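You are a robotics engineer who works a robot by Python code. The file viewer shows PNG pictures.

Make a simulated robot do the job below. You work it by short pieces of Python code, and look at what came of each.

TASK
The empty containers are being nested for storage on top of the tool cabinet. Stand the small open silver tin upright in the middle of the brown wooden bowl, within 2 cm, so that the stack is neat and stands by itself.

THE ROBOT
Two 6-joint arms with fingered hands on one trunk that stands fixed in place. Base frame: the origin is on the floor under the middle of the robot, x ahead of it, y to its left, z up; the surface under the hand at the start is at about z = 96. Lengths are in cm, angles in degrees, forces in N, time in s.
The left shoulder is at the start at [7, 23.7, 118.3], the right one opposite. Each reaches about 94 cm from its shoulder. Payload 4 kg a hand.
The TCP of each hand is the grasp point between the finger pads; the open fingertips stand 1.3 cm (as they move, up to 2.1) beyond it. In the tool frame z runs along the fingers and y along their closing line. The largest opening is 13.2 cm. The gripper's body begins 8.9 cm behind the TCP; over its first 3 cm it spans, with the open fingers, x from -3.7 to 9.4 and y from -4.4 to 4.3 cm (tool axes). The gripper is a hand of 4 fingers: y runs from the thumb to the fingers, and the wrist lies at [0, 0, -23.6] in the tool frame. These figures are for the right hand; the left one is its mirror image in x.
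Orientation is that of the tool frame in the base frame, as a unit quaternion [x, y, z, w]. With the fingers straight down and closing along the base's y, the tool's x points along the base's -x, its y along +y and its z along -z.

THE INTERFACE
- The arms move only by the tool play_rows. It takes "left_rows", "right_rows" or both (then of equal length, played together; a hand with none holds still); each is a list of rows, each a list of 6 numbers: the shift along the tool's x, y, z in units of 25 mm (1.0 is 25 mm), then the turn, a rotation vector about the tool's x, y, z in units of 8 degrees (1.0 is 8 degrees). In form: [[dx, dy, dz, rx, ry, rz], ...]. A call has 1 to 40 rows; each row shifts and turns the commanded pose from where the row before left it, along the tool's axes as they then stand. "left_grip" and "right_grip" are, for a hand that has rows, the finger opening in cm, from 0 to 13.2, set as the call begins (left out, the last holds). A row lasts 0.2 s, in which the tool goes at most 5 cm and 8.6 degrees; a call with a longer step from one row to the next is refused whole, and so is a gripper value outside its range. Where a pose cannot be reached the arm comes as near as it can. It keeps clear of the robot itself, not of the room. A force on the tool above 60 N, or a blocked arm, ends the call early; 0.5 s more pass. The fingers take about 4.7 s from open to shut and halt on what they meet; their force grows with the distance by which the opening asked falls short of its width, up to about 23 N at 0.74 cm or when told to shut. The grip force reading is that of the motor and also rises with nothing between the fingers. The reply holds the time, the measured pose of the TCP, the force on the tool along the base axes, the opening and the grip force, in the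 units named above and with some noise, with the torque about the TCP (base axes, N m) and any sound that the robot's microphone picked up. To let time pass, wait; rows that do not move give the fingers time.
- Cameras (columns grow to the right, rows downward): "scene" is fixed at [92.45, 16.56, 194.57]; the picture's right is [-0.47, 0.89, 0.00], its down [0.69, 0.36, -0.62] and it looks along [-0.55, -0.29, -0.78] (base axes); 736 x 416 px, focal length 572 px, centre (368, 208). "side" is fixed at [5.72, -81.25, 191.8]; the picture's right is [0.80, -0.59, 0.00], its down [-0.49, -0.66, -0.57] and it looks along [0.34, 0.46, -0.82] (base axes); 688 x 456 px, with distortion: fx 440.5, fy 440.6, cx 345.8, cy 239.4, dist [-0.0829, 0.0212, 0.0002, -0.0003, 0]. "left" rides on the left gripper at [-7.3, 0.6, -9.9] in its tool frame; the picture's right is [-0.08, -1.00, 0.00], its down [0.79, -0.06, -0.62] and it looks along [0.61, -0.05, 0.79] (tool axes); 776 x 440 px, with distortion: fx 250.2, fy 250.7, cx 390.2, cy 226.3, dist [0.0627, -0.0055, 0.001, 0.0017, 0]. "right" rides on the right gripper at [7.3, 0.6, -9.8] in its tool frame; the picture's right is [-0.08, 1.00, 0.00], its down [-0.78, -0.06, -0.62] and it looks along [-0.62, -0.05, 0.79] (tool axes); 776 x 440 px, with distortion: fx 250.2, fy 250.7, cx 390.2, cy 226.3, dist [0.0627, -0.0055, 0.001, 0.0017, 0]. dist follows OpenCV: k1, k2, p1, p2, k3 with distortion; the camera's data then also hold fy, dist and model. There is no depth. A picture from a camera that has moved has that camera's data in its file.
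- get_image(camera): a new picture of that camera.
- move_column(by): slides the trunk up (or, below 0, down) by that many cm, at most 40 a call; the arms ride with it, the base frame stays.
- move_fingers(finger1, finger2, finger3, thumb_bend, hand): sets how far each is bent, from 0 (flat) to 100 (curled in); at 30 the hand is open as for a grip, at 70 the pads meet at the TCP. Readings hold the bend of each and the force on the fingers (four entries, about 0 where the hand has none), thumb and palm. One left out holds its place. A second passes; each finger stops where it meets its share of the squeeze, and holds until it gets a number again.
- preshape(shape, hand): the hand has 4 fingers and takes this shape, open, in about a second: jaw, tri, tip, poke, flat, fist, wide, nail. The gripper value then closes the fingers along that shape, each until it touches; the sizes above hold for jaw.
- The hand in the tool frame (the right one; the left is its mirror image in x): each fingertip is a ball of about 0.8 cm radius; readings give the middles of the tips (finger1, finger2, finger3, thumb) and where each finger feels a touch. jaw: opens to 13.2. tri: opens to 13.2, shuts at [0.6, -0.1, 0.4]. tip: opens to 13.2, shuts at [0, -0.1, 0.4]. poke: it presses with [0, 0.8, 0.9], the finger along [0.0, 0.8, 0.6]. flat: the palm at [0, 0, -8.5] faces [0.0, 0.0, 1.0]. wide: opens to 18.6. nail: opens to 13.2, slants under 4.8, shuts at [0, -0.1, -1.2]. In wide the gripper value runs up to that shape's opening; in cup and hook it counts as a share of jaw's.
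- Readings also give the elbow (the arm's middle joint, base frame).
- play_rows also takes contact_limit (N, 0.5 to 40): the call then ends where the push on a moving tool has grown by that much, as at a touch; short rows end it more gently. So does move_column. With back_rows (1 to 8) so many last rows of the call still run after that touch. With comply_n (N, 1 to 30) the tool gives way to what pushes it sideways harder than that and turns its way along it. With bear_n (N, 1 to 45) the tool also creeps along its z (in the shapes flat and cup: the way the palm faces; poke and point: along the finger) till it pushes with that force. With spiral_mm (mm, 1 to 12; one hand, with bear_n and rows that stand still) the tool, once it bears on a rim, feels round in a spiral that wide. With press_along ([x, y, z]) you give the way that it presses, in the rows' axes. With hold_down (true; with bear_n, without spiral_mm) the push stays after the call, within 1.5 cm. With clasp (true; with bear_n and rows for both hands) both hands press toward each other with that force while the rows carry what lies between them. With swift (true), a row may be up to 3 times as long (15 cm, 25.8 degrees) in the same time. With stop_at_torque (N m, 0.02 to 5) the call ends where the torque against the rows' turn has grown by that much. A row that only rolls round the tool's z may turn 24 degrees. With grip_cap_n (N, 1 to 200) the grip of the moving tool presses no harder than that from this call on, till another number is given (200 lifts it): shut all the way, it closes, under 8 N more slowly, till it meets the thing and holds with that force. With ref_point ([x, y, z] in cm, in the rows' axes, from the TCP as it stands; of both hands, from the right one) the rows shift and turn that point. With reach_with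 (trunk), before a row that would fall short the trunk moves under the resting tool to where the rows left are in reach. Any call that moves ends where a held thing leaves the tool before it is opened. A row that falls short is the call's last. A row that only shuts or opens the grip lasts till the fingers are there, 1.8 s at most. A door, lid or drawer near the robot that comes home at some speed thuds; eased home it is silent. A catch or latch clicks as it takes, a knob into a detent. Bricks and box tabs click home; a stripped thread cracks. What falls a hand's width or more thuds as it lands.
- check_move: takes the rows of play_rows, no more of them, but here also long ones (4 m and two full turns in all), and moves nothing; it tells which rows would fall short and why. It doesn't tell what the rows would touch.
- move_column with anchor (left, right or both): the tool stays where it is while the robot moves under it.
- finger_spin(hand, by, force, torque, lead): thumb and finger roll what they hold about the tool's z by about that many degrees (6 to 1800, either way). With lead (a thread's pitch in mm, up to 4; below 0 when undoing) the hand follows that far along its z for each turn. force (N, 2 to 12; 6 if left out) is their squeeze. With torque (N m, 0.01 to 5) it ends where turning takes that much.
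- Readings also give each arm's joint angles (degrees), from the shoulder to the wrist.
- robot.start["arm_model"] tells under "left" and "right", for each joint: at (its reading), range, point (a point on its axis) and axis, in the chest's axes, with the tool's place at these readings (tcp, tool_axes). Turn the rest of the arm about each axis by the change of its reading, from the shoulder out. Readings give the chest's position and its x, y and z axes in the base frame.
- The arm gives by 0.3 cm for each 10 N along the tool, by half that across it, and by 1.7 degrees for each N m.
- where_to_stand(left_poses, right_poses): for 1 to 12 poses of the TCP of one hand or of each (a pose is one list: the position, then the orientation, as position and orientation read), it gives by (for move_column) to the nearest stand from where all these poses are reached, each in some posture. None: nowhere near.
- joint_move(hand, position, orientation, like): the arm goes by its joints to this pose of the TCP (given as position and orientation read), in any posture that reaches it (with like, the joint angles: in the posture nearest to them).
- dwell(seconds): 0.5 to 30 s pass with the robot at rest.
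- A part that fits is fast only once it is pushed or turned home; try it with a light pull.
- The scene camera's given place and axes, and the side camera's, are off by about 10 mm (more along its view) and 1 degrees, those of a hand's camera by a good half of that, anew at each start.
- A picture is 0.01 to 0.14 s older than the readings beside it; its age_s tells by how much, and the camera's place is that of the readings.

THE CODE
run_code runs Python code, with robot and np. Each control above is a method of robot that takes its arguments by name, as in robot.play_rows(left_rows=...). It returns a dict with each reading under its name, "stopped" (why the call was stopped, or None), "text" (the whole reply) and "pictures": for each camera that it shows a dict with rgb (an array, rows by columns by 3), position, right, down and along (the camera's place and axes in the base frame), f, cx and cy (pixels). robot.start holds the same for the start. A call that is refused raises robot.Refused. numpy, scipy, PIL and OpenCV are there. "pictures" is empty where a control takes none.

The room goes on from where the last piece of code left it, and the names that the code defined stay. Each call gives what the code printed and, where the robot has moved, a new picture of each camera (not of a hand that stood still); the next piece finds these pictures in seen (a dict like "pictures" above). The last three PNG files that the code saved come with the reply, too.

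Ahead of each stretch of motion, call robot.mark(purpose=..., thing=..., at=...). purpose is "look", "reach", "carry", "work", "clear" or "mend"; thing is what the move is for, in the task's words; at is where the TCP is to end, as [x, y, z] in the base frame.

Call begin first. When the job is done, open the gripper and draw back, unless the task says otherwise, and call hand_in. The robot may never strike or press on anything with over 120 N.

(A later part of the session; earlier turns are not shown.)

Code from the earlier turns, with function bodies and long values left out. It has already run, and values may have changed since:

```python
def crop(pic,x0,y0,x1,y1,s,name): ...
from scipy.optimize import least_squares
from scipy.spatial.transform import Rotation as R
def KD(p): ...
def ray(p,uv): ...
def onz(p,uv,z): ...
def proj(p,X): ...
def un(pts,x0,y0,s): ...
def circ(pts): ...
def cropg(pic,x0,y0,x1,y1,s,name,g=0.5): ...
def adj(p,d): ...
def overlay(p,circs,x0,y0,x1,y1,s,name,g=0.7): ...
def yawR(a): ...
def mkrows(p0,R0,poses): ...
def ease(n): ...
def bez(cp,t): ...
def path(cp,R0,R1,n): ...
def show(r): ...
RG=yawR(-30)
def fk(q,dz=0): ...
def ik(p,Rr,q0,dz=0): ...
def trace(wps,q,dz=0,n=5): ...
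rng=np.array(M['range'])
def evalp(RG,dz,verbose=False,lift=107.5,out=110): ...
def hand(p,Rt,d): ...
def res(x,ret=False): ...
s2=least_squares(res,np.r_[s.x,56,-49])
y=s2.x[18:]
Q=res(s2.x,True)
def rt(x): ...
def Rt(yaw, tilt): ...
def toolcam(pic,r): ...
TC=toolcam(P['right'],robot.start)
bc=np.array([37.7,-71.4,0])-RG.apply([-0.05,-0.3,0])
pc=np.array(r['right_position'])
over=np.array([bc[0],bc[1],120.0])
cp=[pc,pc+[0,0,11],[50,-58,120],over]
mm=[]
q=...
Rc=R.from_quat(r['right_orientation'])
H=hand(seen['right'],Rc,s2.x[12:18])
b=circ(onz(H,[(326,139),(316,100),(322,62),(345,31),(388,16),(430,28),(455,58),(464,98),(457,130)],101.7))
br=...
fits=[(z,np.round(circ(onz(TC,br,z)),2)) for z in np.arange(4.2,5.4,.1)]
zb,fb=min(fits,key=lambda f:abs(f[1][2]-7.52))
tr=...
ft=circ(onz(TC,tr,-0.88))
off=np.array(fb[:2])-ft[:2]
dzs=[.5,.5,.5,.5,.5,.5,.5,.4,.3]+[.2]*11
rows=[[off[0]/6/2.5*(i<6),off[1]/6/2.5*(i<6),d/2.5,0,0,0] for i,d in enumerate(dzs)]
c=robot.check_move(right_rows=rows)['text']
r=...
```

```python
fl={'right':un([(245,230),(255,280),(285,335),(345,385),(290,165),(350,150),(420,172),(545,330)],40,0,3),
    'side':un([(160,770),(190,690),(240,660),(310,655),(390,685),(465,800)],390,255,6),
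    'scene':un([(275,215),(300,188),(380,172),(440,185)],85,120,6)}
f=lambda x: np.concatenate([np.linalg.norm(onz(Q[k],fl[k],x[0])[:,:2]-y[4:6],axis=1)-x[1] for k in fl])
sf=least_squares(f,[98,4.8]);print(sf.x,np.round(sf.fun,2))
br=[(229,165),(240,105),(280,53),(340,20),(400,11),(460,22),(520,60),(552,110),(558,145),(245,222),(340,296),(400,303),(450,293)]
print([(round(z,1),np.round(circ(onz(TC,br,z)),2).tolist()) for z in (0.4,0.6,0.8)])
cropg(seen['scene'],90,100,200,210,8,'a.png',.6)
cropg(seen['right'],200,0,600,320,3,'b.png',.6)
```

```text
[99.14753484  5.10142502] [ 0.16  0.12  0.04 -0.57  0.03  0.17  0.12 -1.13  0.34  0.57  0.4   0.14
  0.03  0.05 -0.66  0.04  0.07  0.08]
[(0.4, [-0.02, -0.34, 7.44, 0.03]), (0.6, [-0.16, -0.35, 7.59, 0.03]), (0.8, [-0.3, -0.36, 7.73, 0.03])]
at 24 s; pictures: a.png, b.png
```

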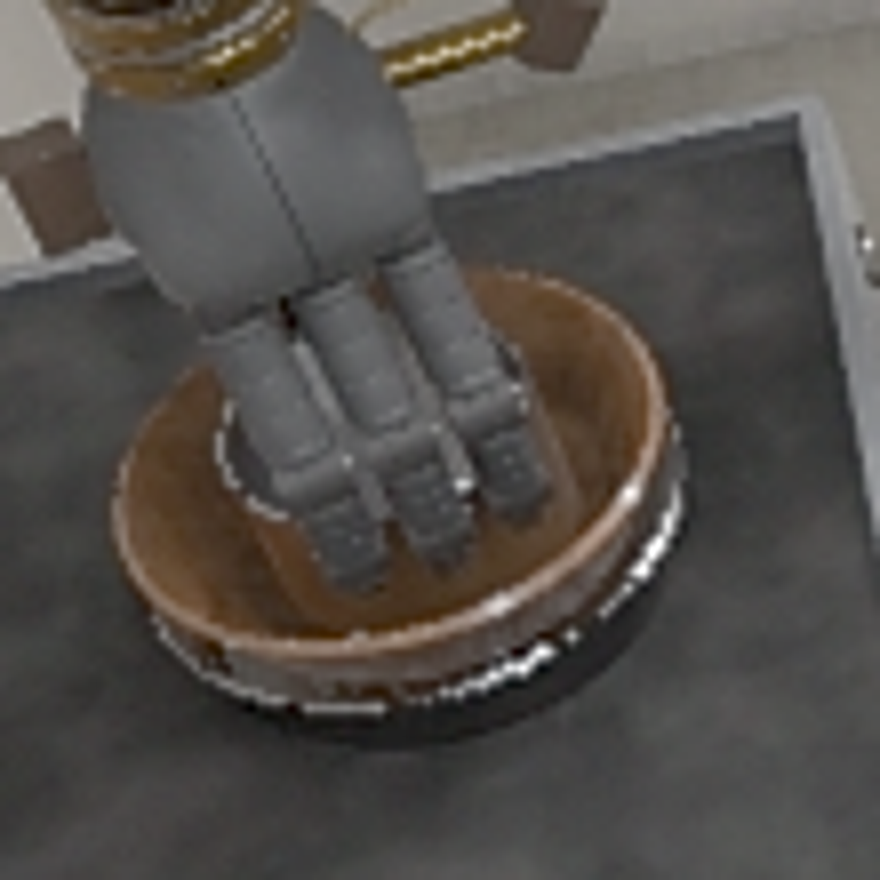

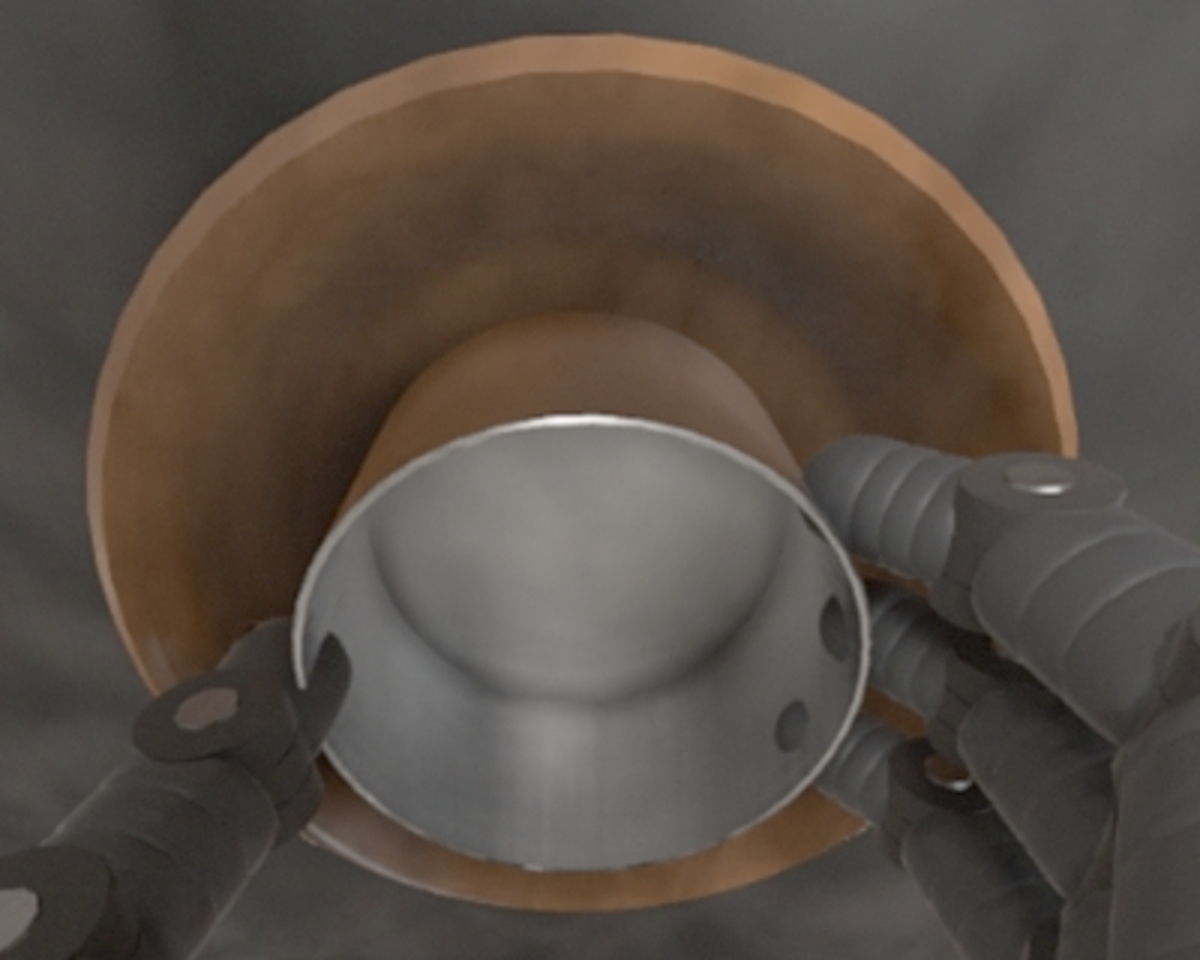

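```python
pc=np.array(r['right_position'])
end=np.array([38.5,-62.0,116.0])
rows=path([pc,pc+[0,0,7],pc+[0,0,11],end],RG,RG,12)
c=robot.check_move(right_rows=rows)['text'];print(c)
robot.mark(purpose="clear",thing="small open silver tin",at=end.tolist())
r=robot.move_fingers(finger1=46,finger2=43,finger3=46,thumb_bend=40,hand='right'); show(r)
if 'every row is in reach' in c and max(r['right_finger forces'])<0.5:
    r=robot.play_rows(right_rows=rows); show(r)
```

```text
every row is in reach
right fingertips at the last pose, as now bent (base frame): [[38.3, -57.6, 115.4], [40.6, -58.3, 115.4], [42.3, -59.9, 115.4], [35.9, -66.4, 115.6]]
time: 26.0
right_position: [37.34, -71.11, 102.18]
right_orientation: [0.259, 0.966, 0.001, 0.001]
right_contact_force: [0.7, 1.0, 0.8]
right_mean force: [0.05, 0.04, 0.13]
right_torque: [-0.01, -0.01, 0.0]
right_gripper_width: 9.5
right_grip_force: 0.7
right_shape: fingers
right_bend: [46.0, 43.0, 46.0, 41.0]
right_finger forces: [0.3, 0.1, 0.0, 0.0, 1.3, 0.0]
right_fingertips: [[2.28, 4.75, 0.46], [-0.05, 5.33, 0.46], [-2.39, 4.65, 0.47], [-0.01, -5.97, 0.42]]
right_touch: [[2.78, 5.49, 0.81], -, -, [-0.14, -6.71, 1.26]]
right_joint angles: [10.0, 111.2, 0.0, 69.1, -73.5, 106.7, 99.6]
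right_elbow: [7.81, -57.28, 115.23]
trunk travel left (down, up): [-50.1, 43.9]
chest position: [0.08, -0.04, 101.91]
chest axes: [[1.0, -0.0002, -0.0003], [0.0002, 1.0, 0.0], [0.0003, 0.0, 1.0]]
at 26 s; pictures: scene, right, side
```

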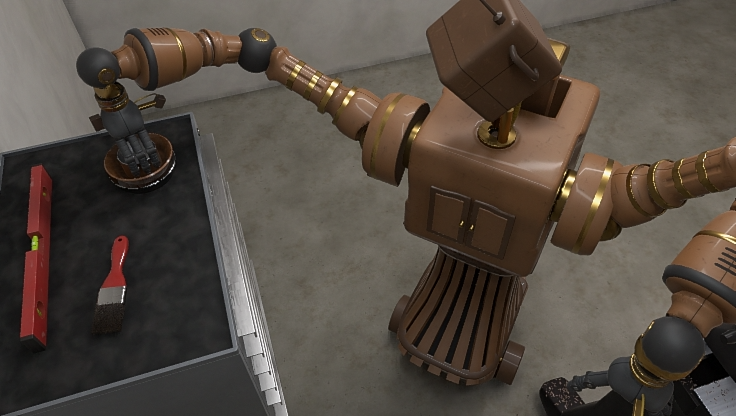

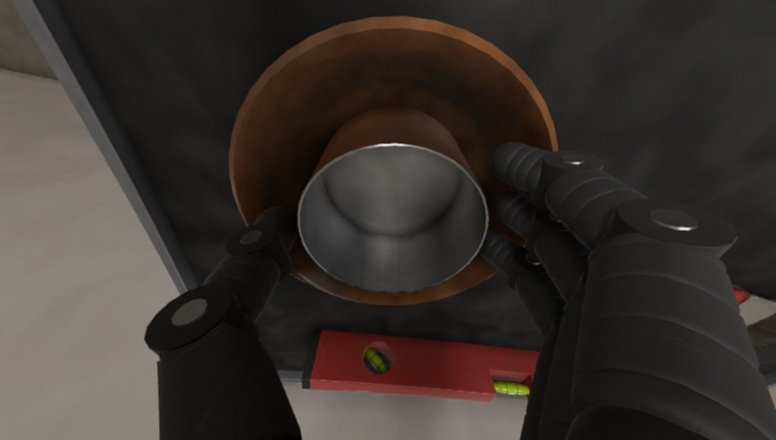

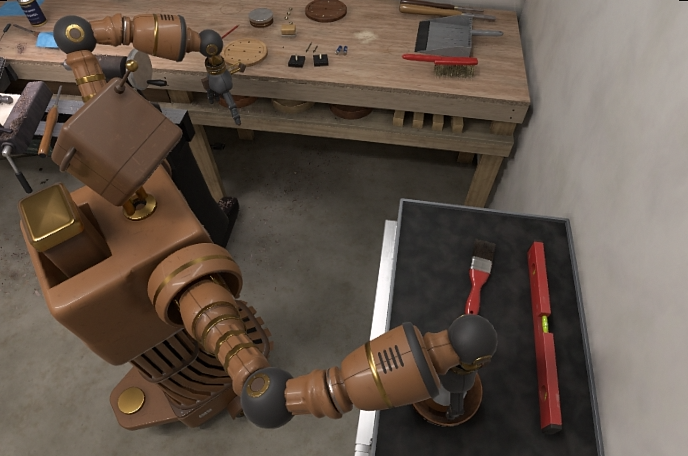

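```python
pc=np.array(r['right_position'])
end=np.array([39.0,-58.0,113.0])
robot.mark(purpose="clear",thing="small open silver tin",at=end.tolist())
rows=path([pc,pc+[0,0,4],pc+[0,0,8],pc+[0,2,10.5],end],RG,RG,14)
c=robot.check_move(right_rows=rows)['text'];print(c)
if 'every row is in reach' in c:
    r=robot.play_rows(right_rows=rows); show(r)
```

```text
every row is in reach
right fingertips at the last pose, as now bent (base frame): [[39.5, -52.7, 112.5], [41.8, -53.4, 112.5], [43.5, -55.1, 112.5], [36.1, -63.2, 112.6]]
time: 27.2
right_position: [37.3, -71.15, 103.74]
right_orientation: [0.259, 0.966, 0.0, 0.001]
right_contact_force: [-0.6, 0.0, -0.2]
right_torque: [0.01, -0.02, -0.04]
right_gripper_width: 9.6
right_grip_force: 0.1
right_shape: fingers
right_bend: [46.0, 43.0, 46.0, 41.0]
right_finger forces: [0.1, 0.0, 0.0, 0.1, 0.1, 0.0]
right_fingertips: [[2.3, 4.81, 0.54], [-0.05, 5.33, 0.46], [-2.39, 4.65, 0.47], [-0.03, -6.14, 0.37]]
right_joint angles: [7.9, 114.1, 0.0, 67.1, -70.5, 106.3, 98.3]
right_elbow: [8.25, -56.34, 116.74]
right joints allow a turn about the tool's z of: [70.0, -270.0]
trunk travel left (down, up): [-50.1, 43.9]
chest position: [0.07, -0.09, 101.9]
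chest axes: [[1.0, 0.0011, -0.0006], [-0.0011, 1.0, 0.0005], [0.0006, -0.0005, 1.0]]
stopped in row 3 (right hand): the held thing left the tool; the commanded pose is now the measured one
at 27 s; pictures: scene, right, side
```

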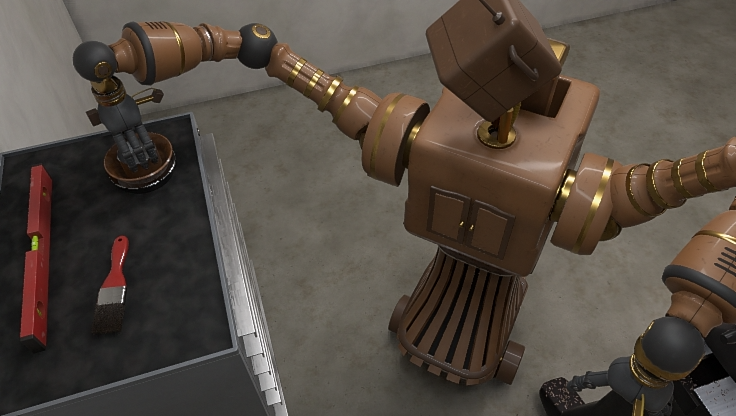

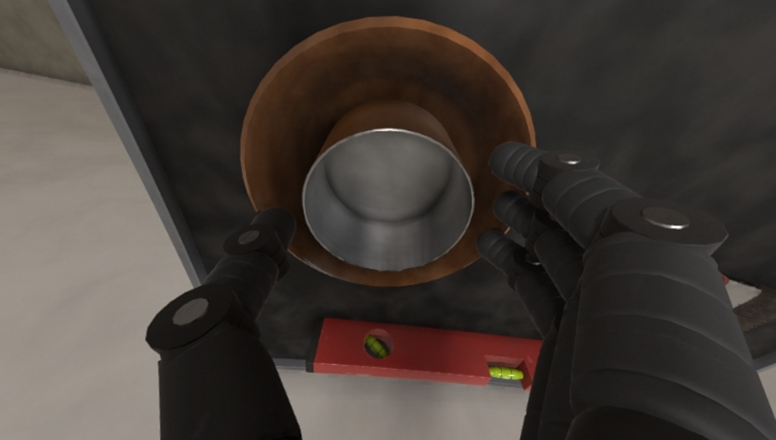

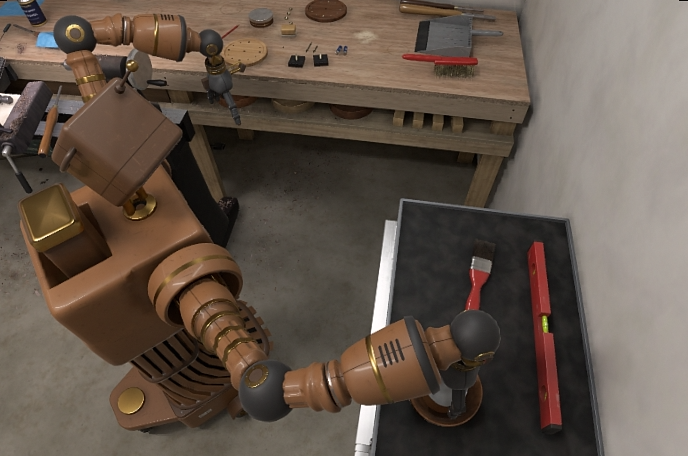

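```python
pc=np.array(r['right_position'])
rows=path([pc,pc+[0,0,5],pc+[0,2,9],end],RG,RG,11)
c=robot.check_move(right_rows=rows)['text'];print(c)
if 'every row is in reach' in c:
    r=robot.play_rows(right_rows=rows,right_grip=13.2); show(r)
    F={k:robot.get_image(camera=k)['pictures'][k] for k in ('side','scene','right')}
    cropg(F['scene'],90,100,200,210,8,'a.png',.7);cropg(F['side'],390,330,500,440,8,'b.png',.7);cropg(F['right'],120,20,400,220,4,'c.png',.7)
```

```text
every row is in reach
right fingertips at the last pose, as now bent (base frame): [[39.6, -52.6, 112.5], [41.8, -53.3, 112.6], [43.5, -55.0, 112.6], [36.1, -63.2, 112.6]]
time: 29.9
right_position: [39.1, -58.06, 112.97]
right_orientation: [0.258, 0.966, 0.001, 0.002]
right_contact_force: [-0.2, 0.3, 0.3]
right_torque: [0.0, 0.01, 0.02]
right_gripper_width: 13.21
right_grip_force: 0.1
right_shape: jaw
right_bend: [30.0, 30.0, 30.0, 29.0]
right_finger forces: [0.0, 0.0, 0.0, 0.1, 0.0, 0.0]
right_fingertips: [[2.34, 7.32, 0.53], [0.03, 7.41, 0.48], [-2.27, 7.43, 0.56], [0.06, -7.56, 0.44]]
right_joint angles: [6.7, 132.1, 0.0, 77.8, -49.7, 104.6, 110.5]
right_elbow: [6.77, -50.53, 126.1]
right joints allow a turn about the tool's z of: [60.0, -280.0]
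trunk travel left (down, up): [-50.1, 43.9]
chest position: [0.08, -0.05, 101.9]
chest axes: [[1.0, -0.0014, -0.0007], [0.0014, 1.0, 0.0001], [0.0007, -0.0001, 1.0]]
at 30 s; pictures: scene, right, side, a.png, b.png, c.png
```

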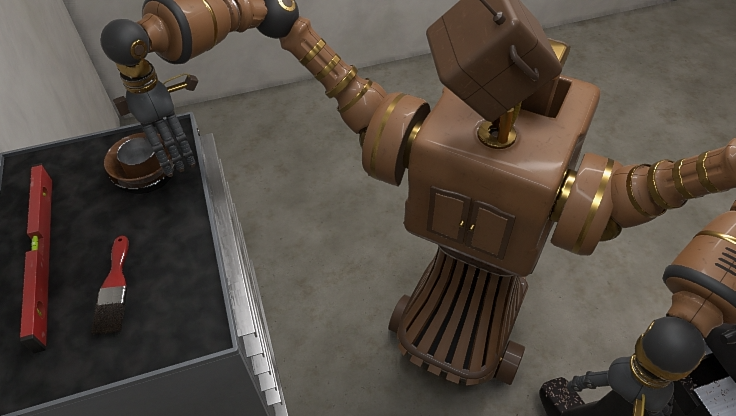

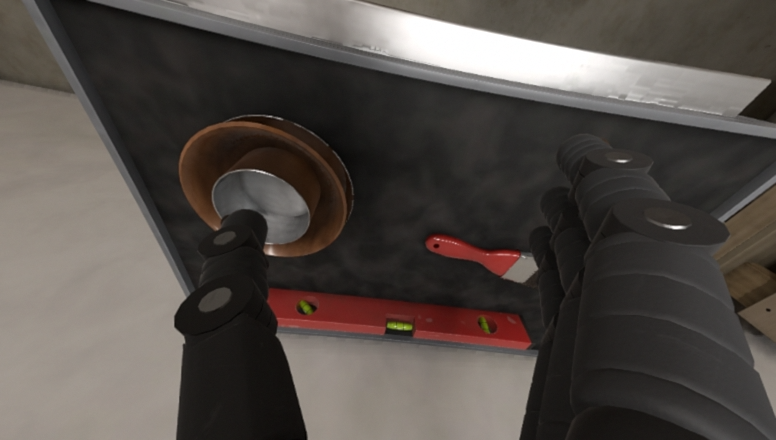

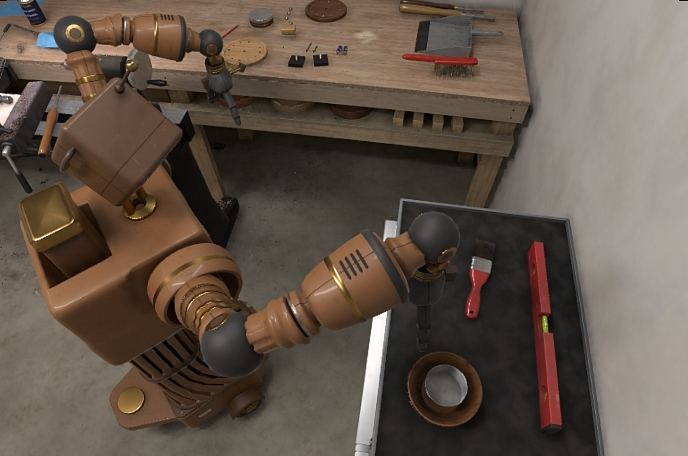

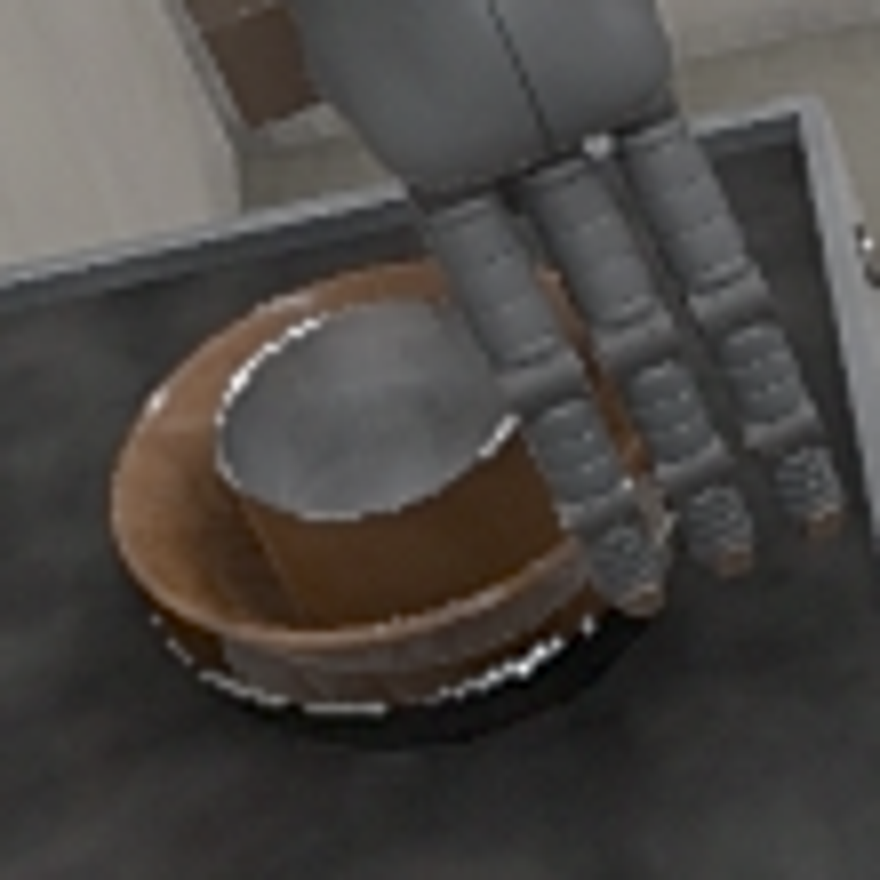

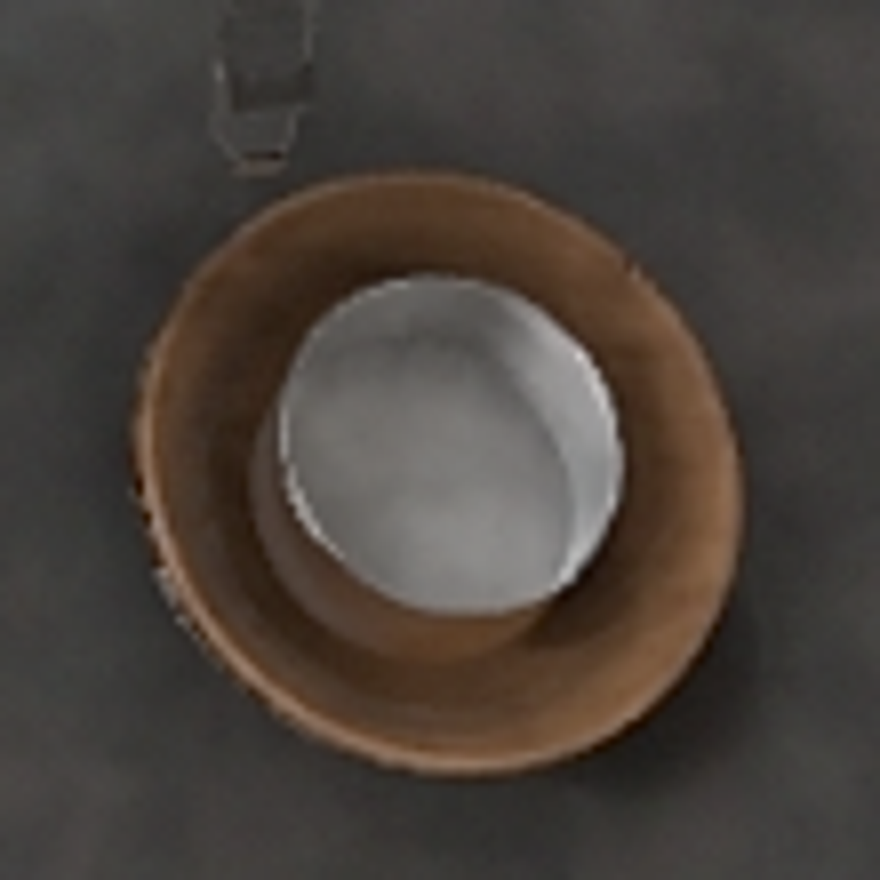

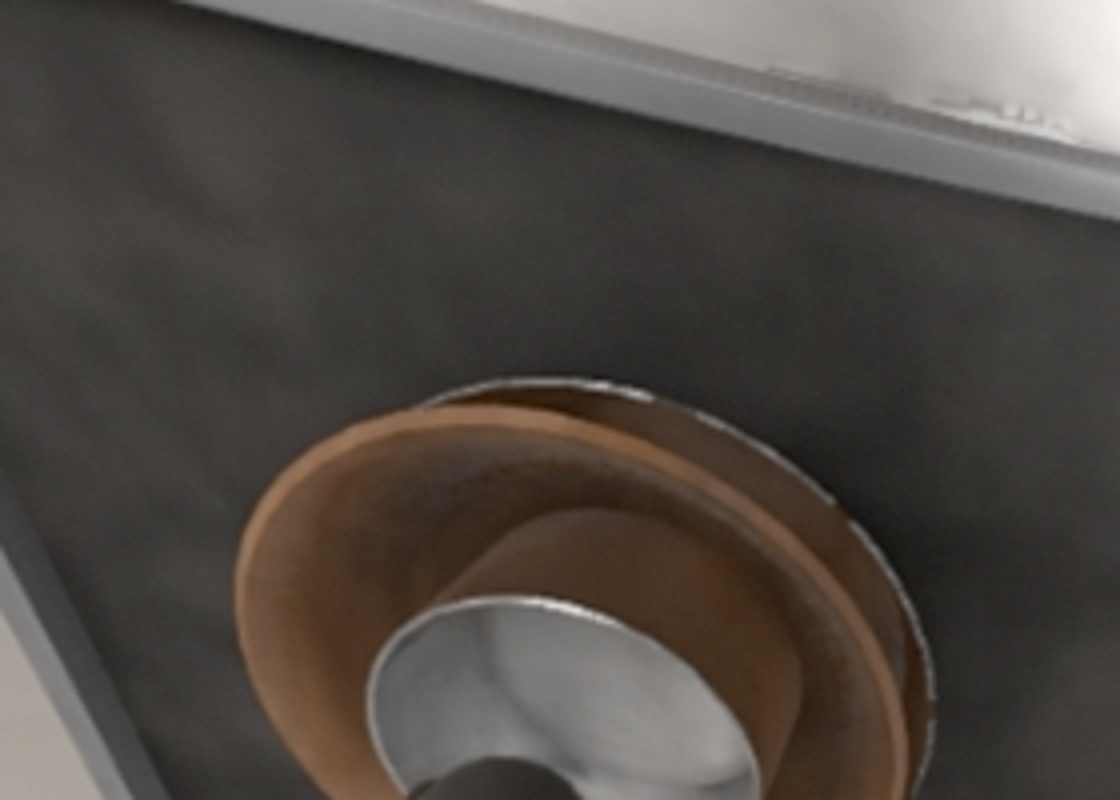

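```python
tf={'side':un([(278,430),(295,360),(345,298),(430,273),(520,295),(590,355),(625,460),(605,545),(550,600),(470,616),(380,595),(305,520)],390,330,8),
    'scene':un([(215,440),(230,385),(280,335),(350,307),(420,302),(510,432),(460,478),(400,510),(330,520),(270,507),(230,478)],90,100,8)}
bf={'side':un([(140,440),(165,330),(250,218),(400,170),(540,198),(670,305),(745,490),(710,630),(620,730),(470,776),(330,740),(200,620)],390,330,8),
    'scene':un([(110,505),(140,415),(220,330),(320,280),(410,260),(140,580),(210,632),(310,648),(420,630),(520,588)],90,100,8)}
for o in (tf,bf):
    def rt(x):
        n=np.array([x[3],x[4],1]);n/=np.linalg.norm(n);out=[]
        for k in o:
            d=ray(Q[k],o[k]);t=((x[:3]-Q[k]['position'])@n)/(d@n)
            out.append(np.linalg.norm(Q[k]['position']+d*t[:,None]-x[:3],axis=1)-x[5])
        return np.concatenate(out)
    st=least_squares(rt,[37.5,-71.4,102,0,0,5]);print(np.round(st.x,2),'tilt',np.degrees(np.hypot(*st.x[3:5])).round(1),np.std(st.fun).round(3))
```

```text
[ 3.7370e+01 -7.1660e+01  1.0332e+02 -1.0000e-02  1.0000e-02  4.2700e+00] tilt 0.7 0.046
[ 3.7400e+01 -7.1700e+01  1.0182e+02  1.0000e-02 -1.0000e-02  7.5600e+00] tilt 1.1 0.047
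at 30 s; pictures: none, as the robot has not moved
```

Request:
hand_in()

```text
Handed in.
```

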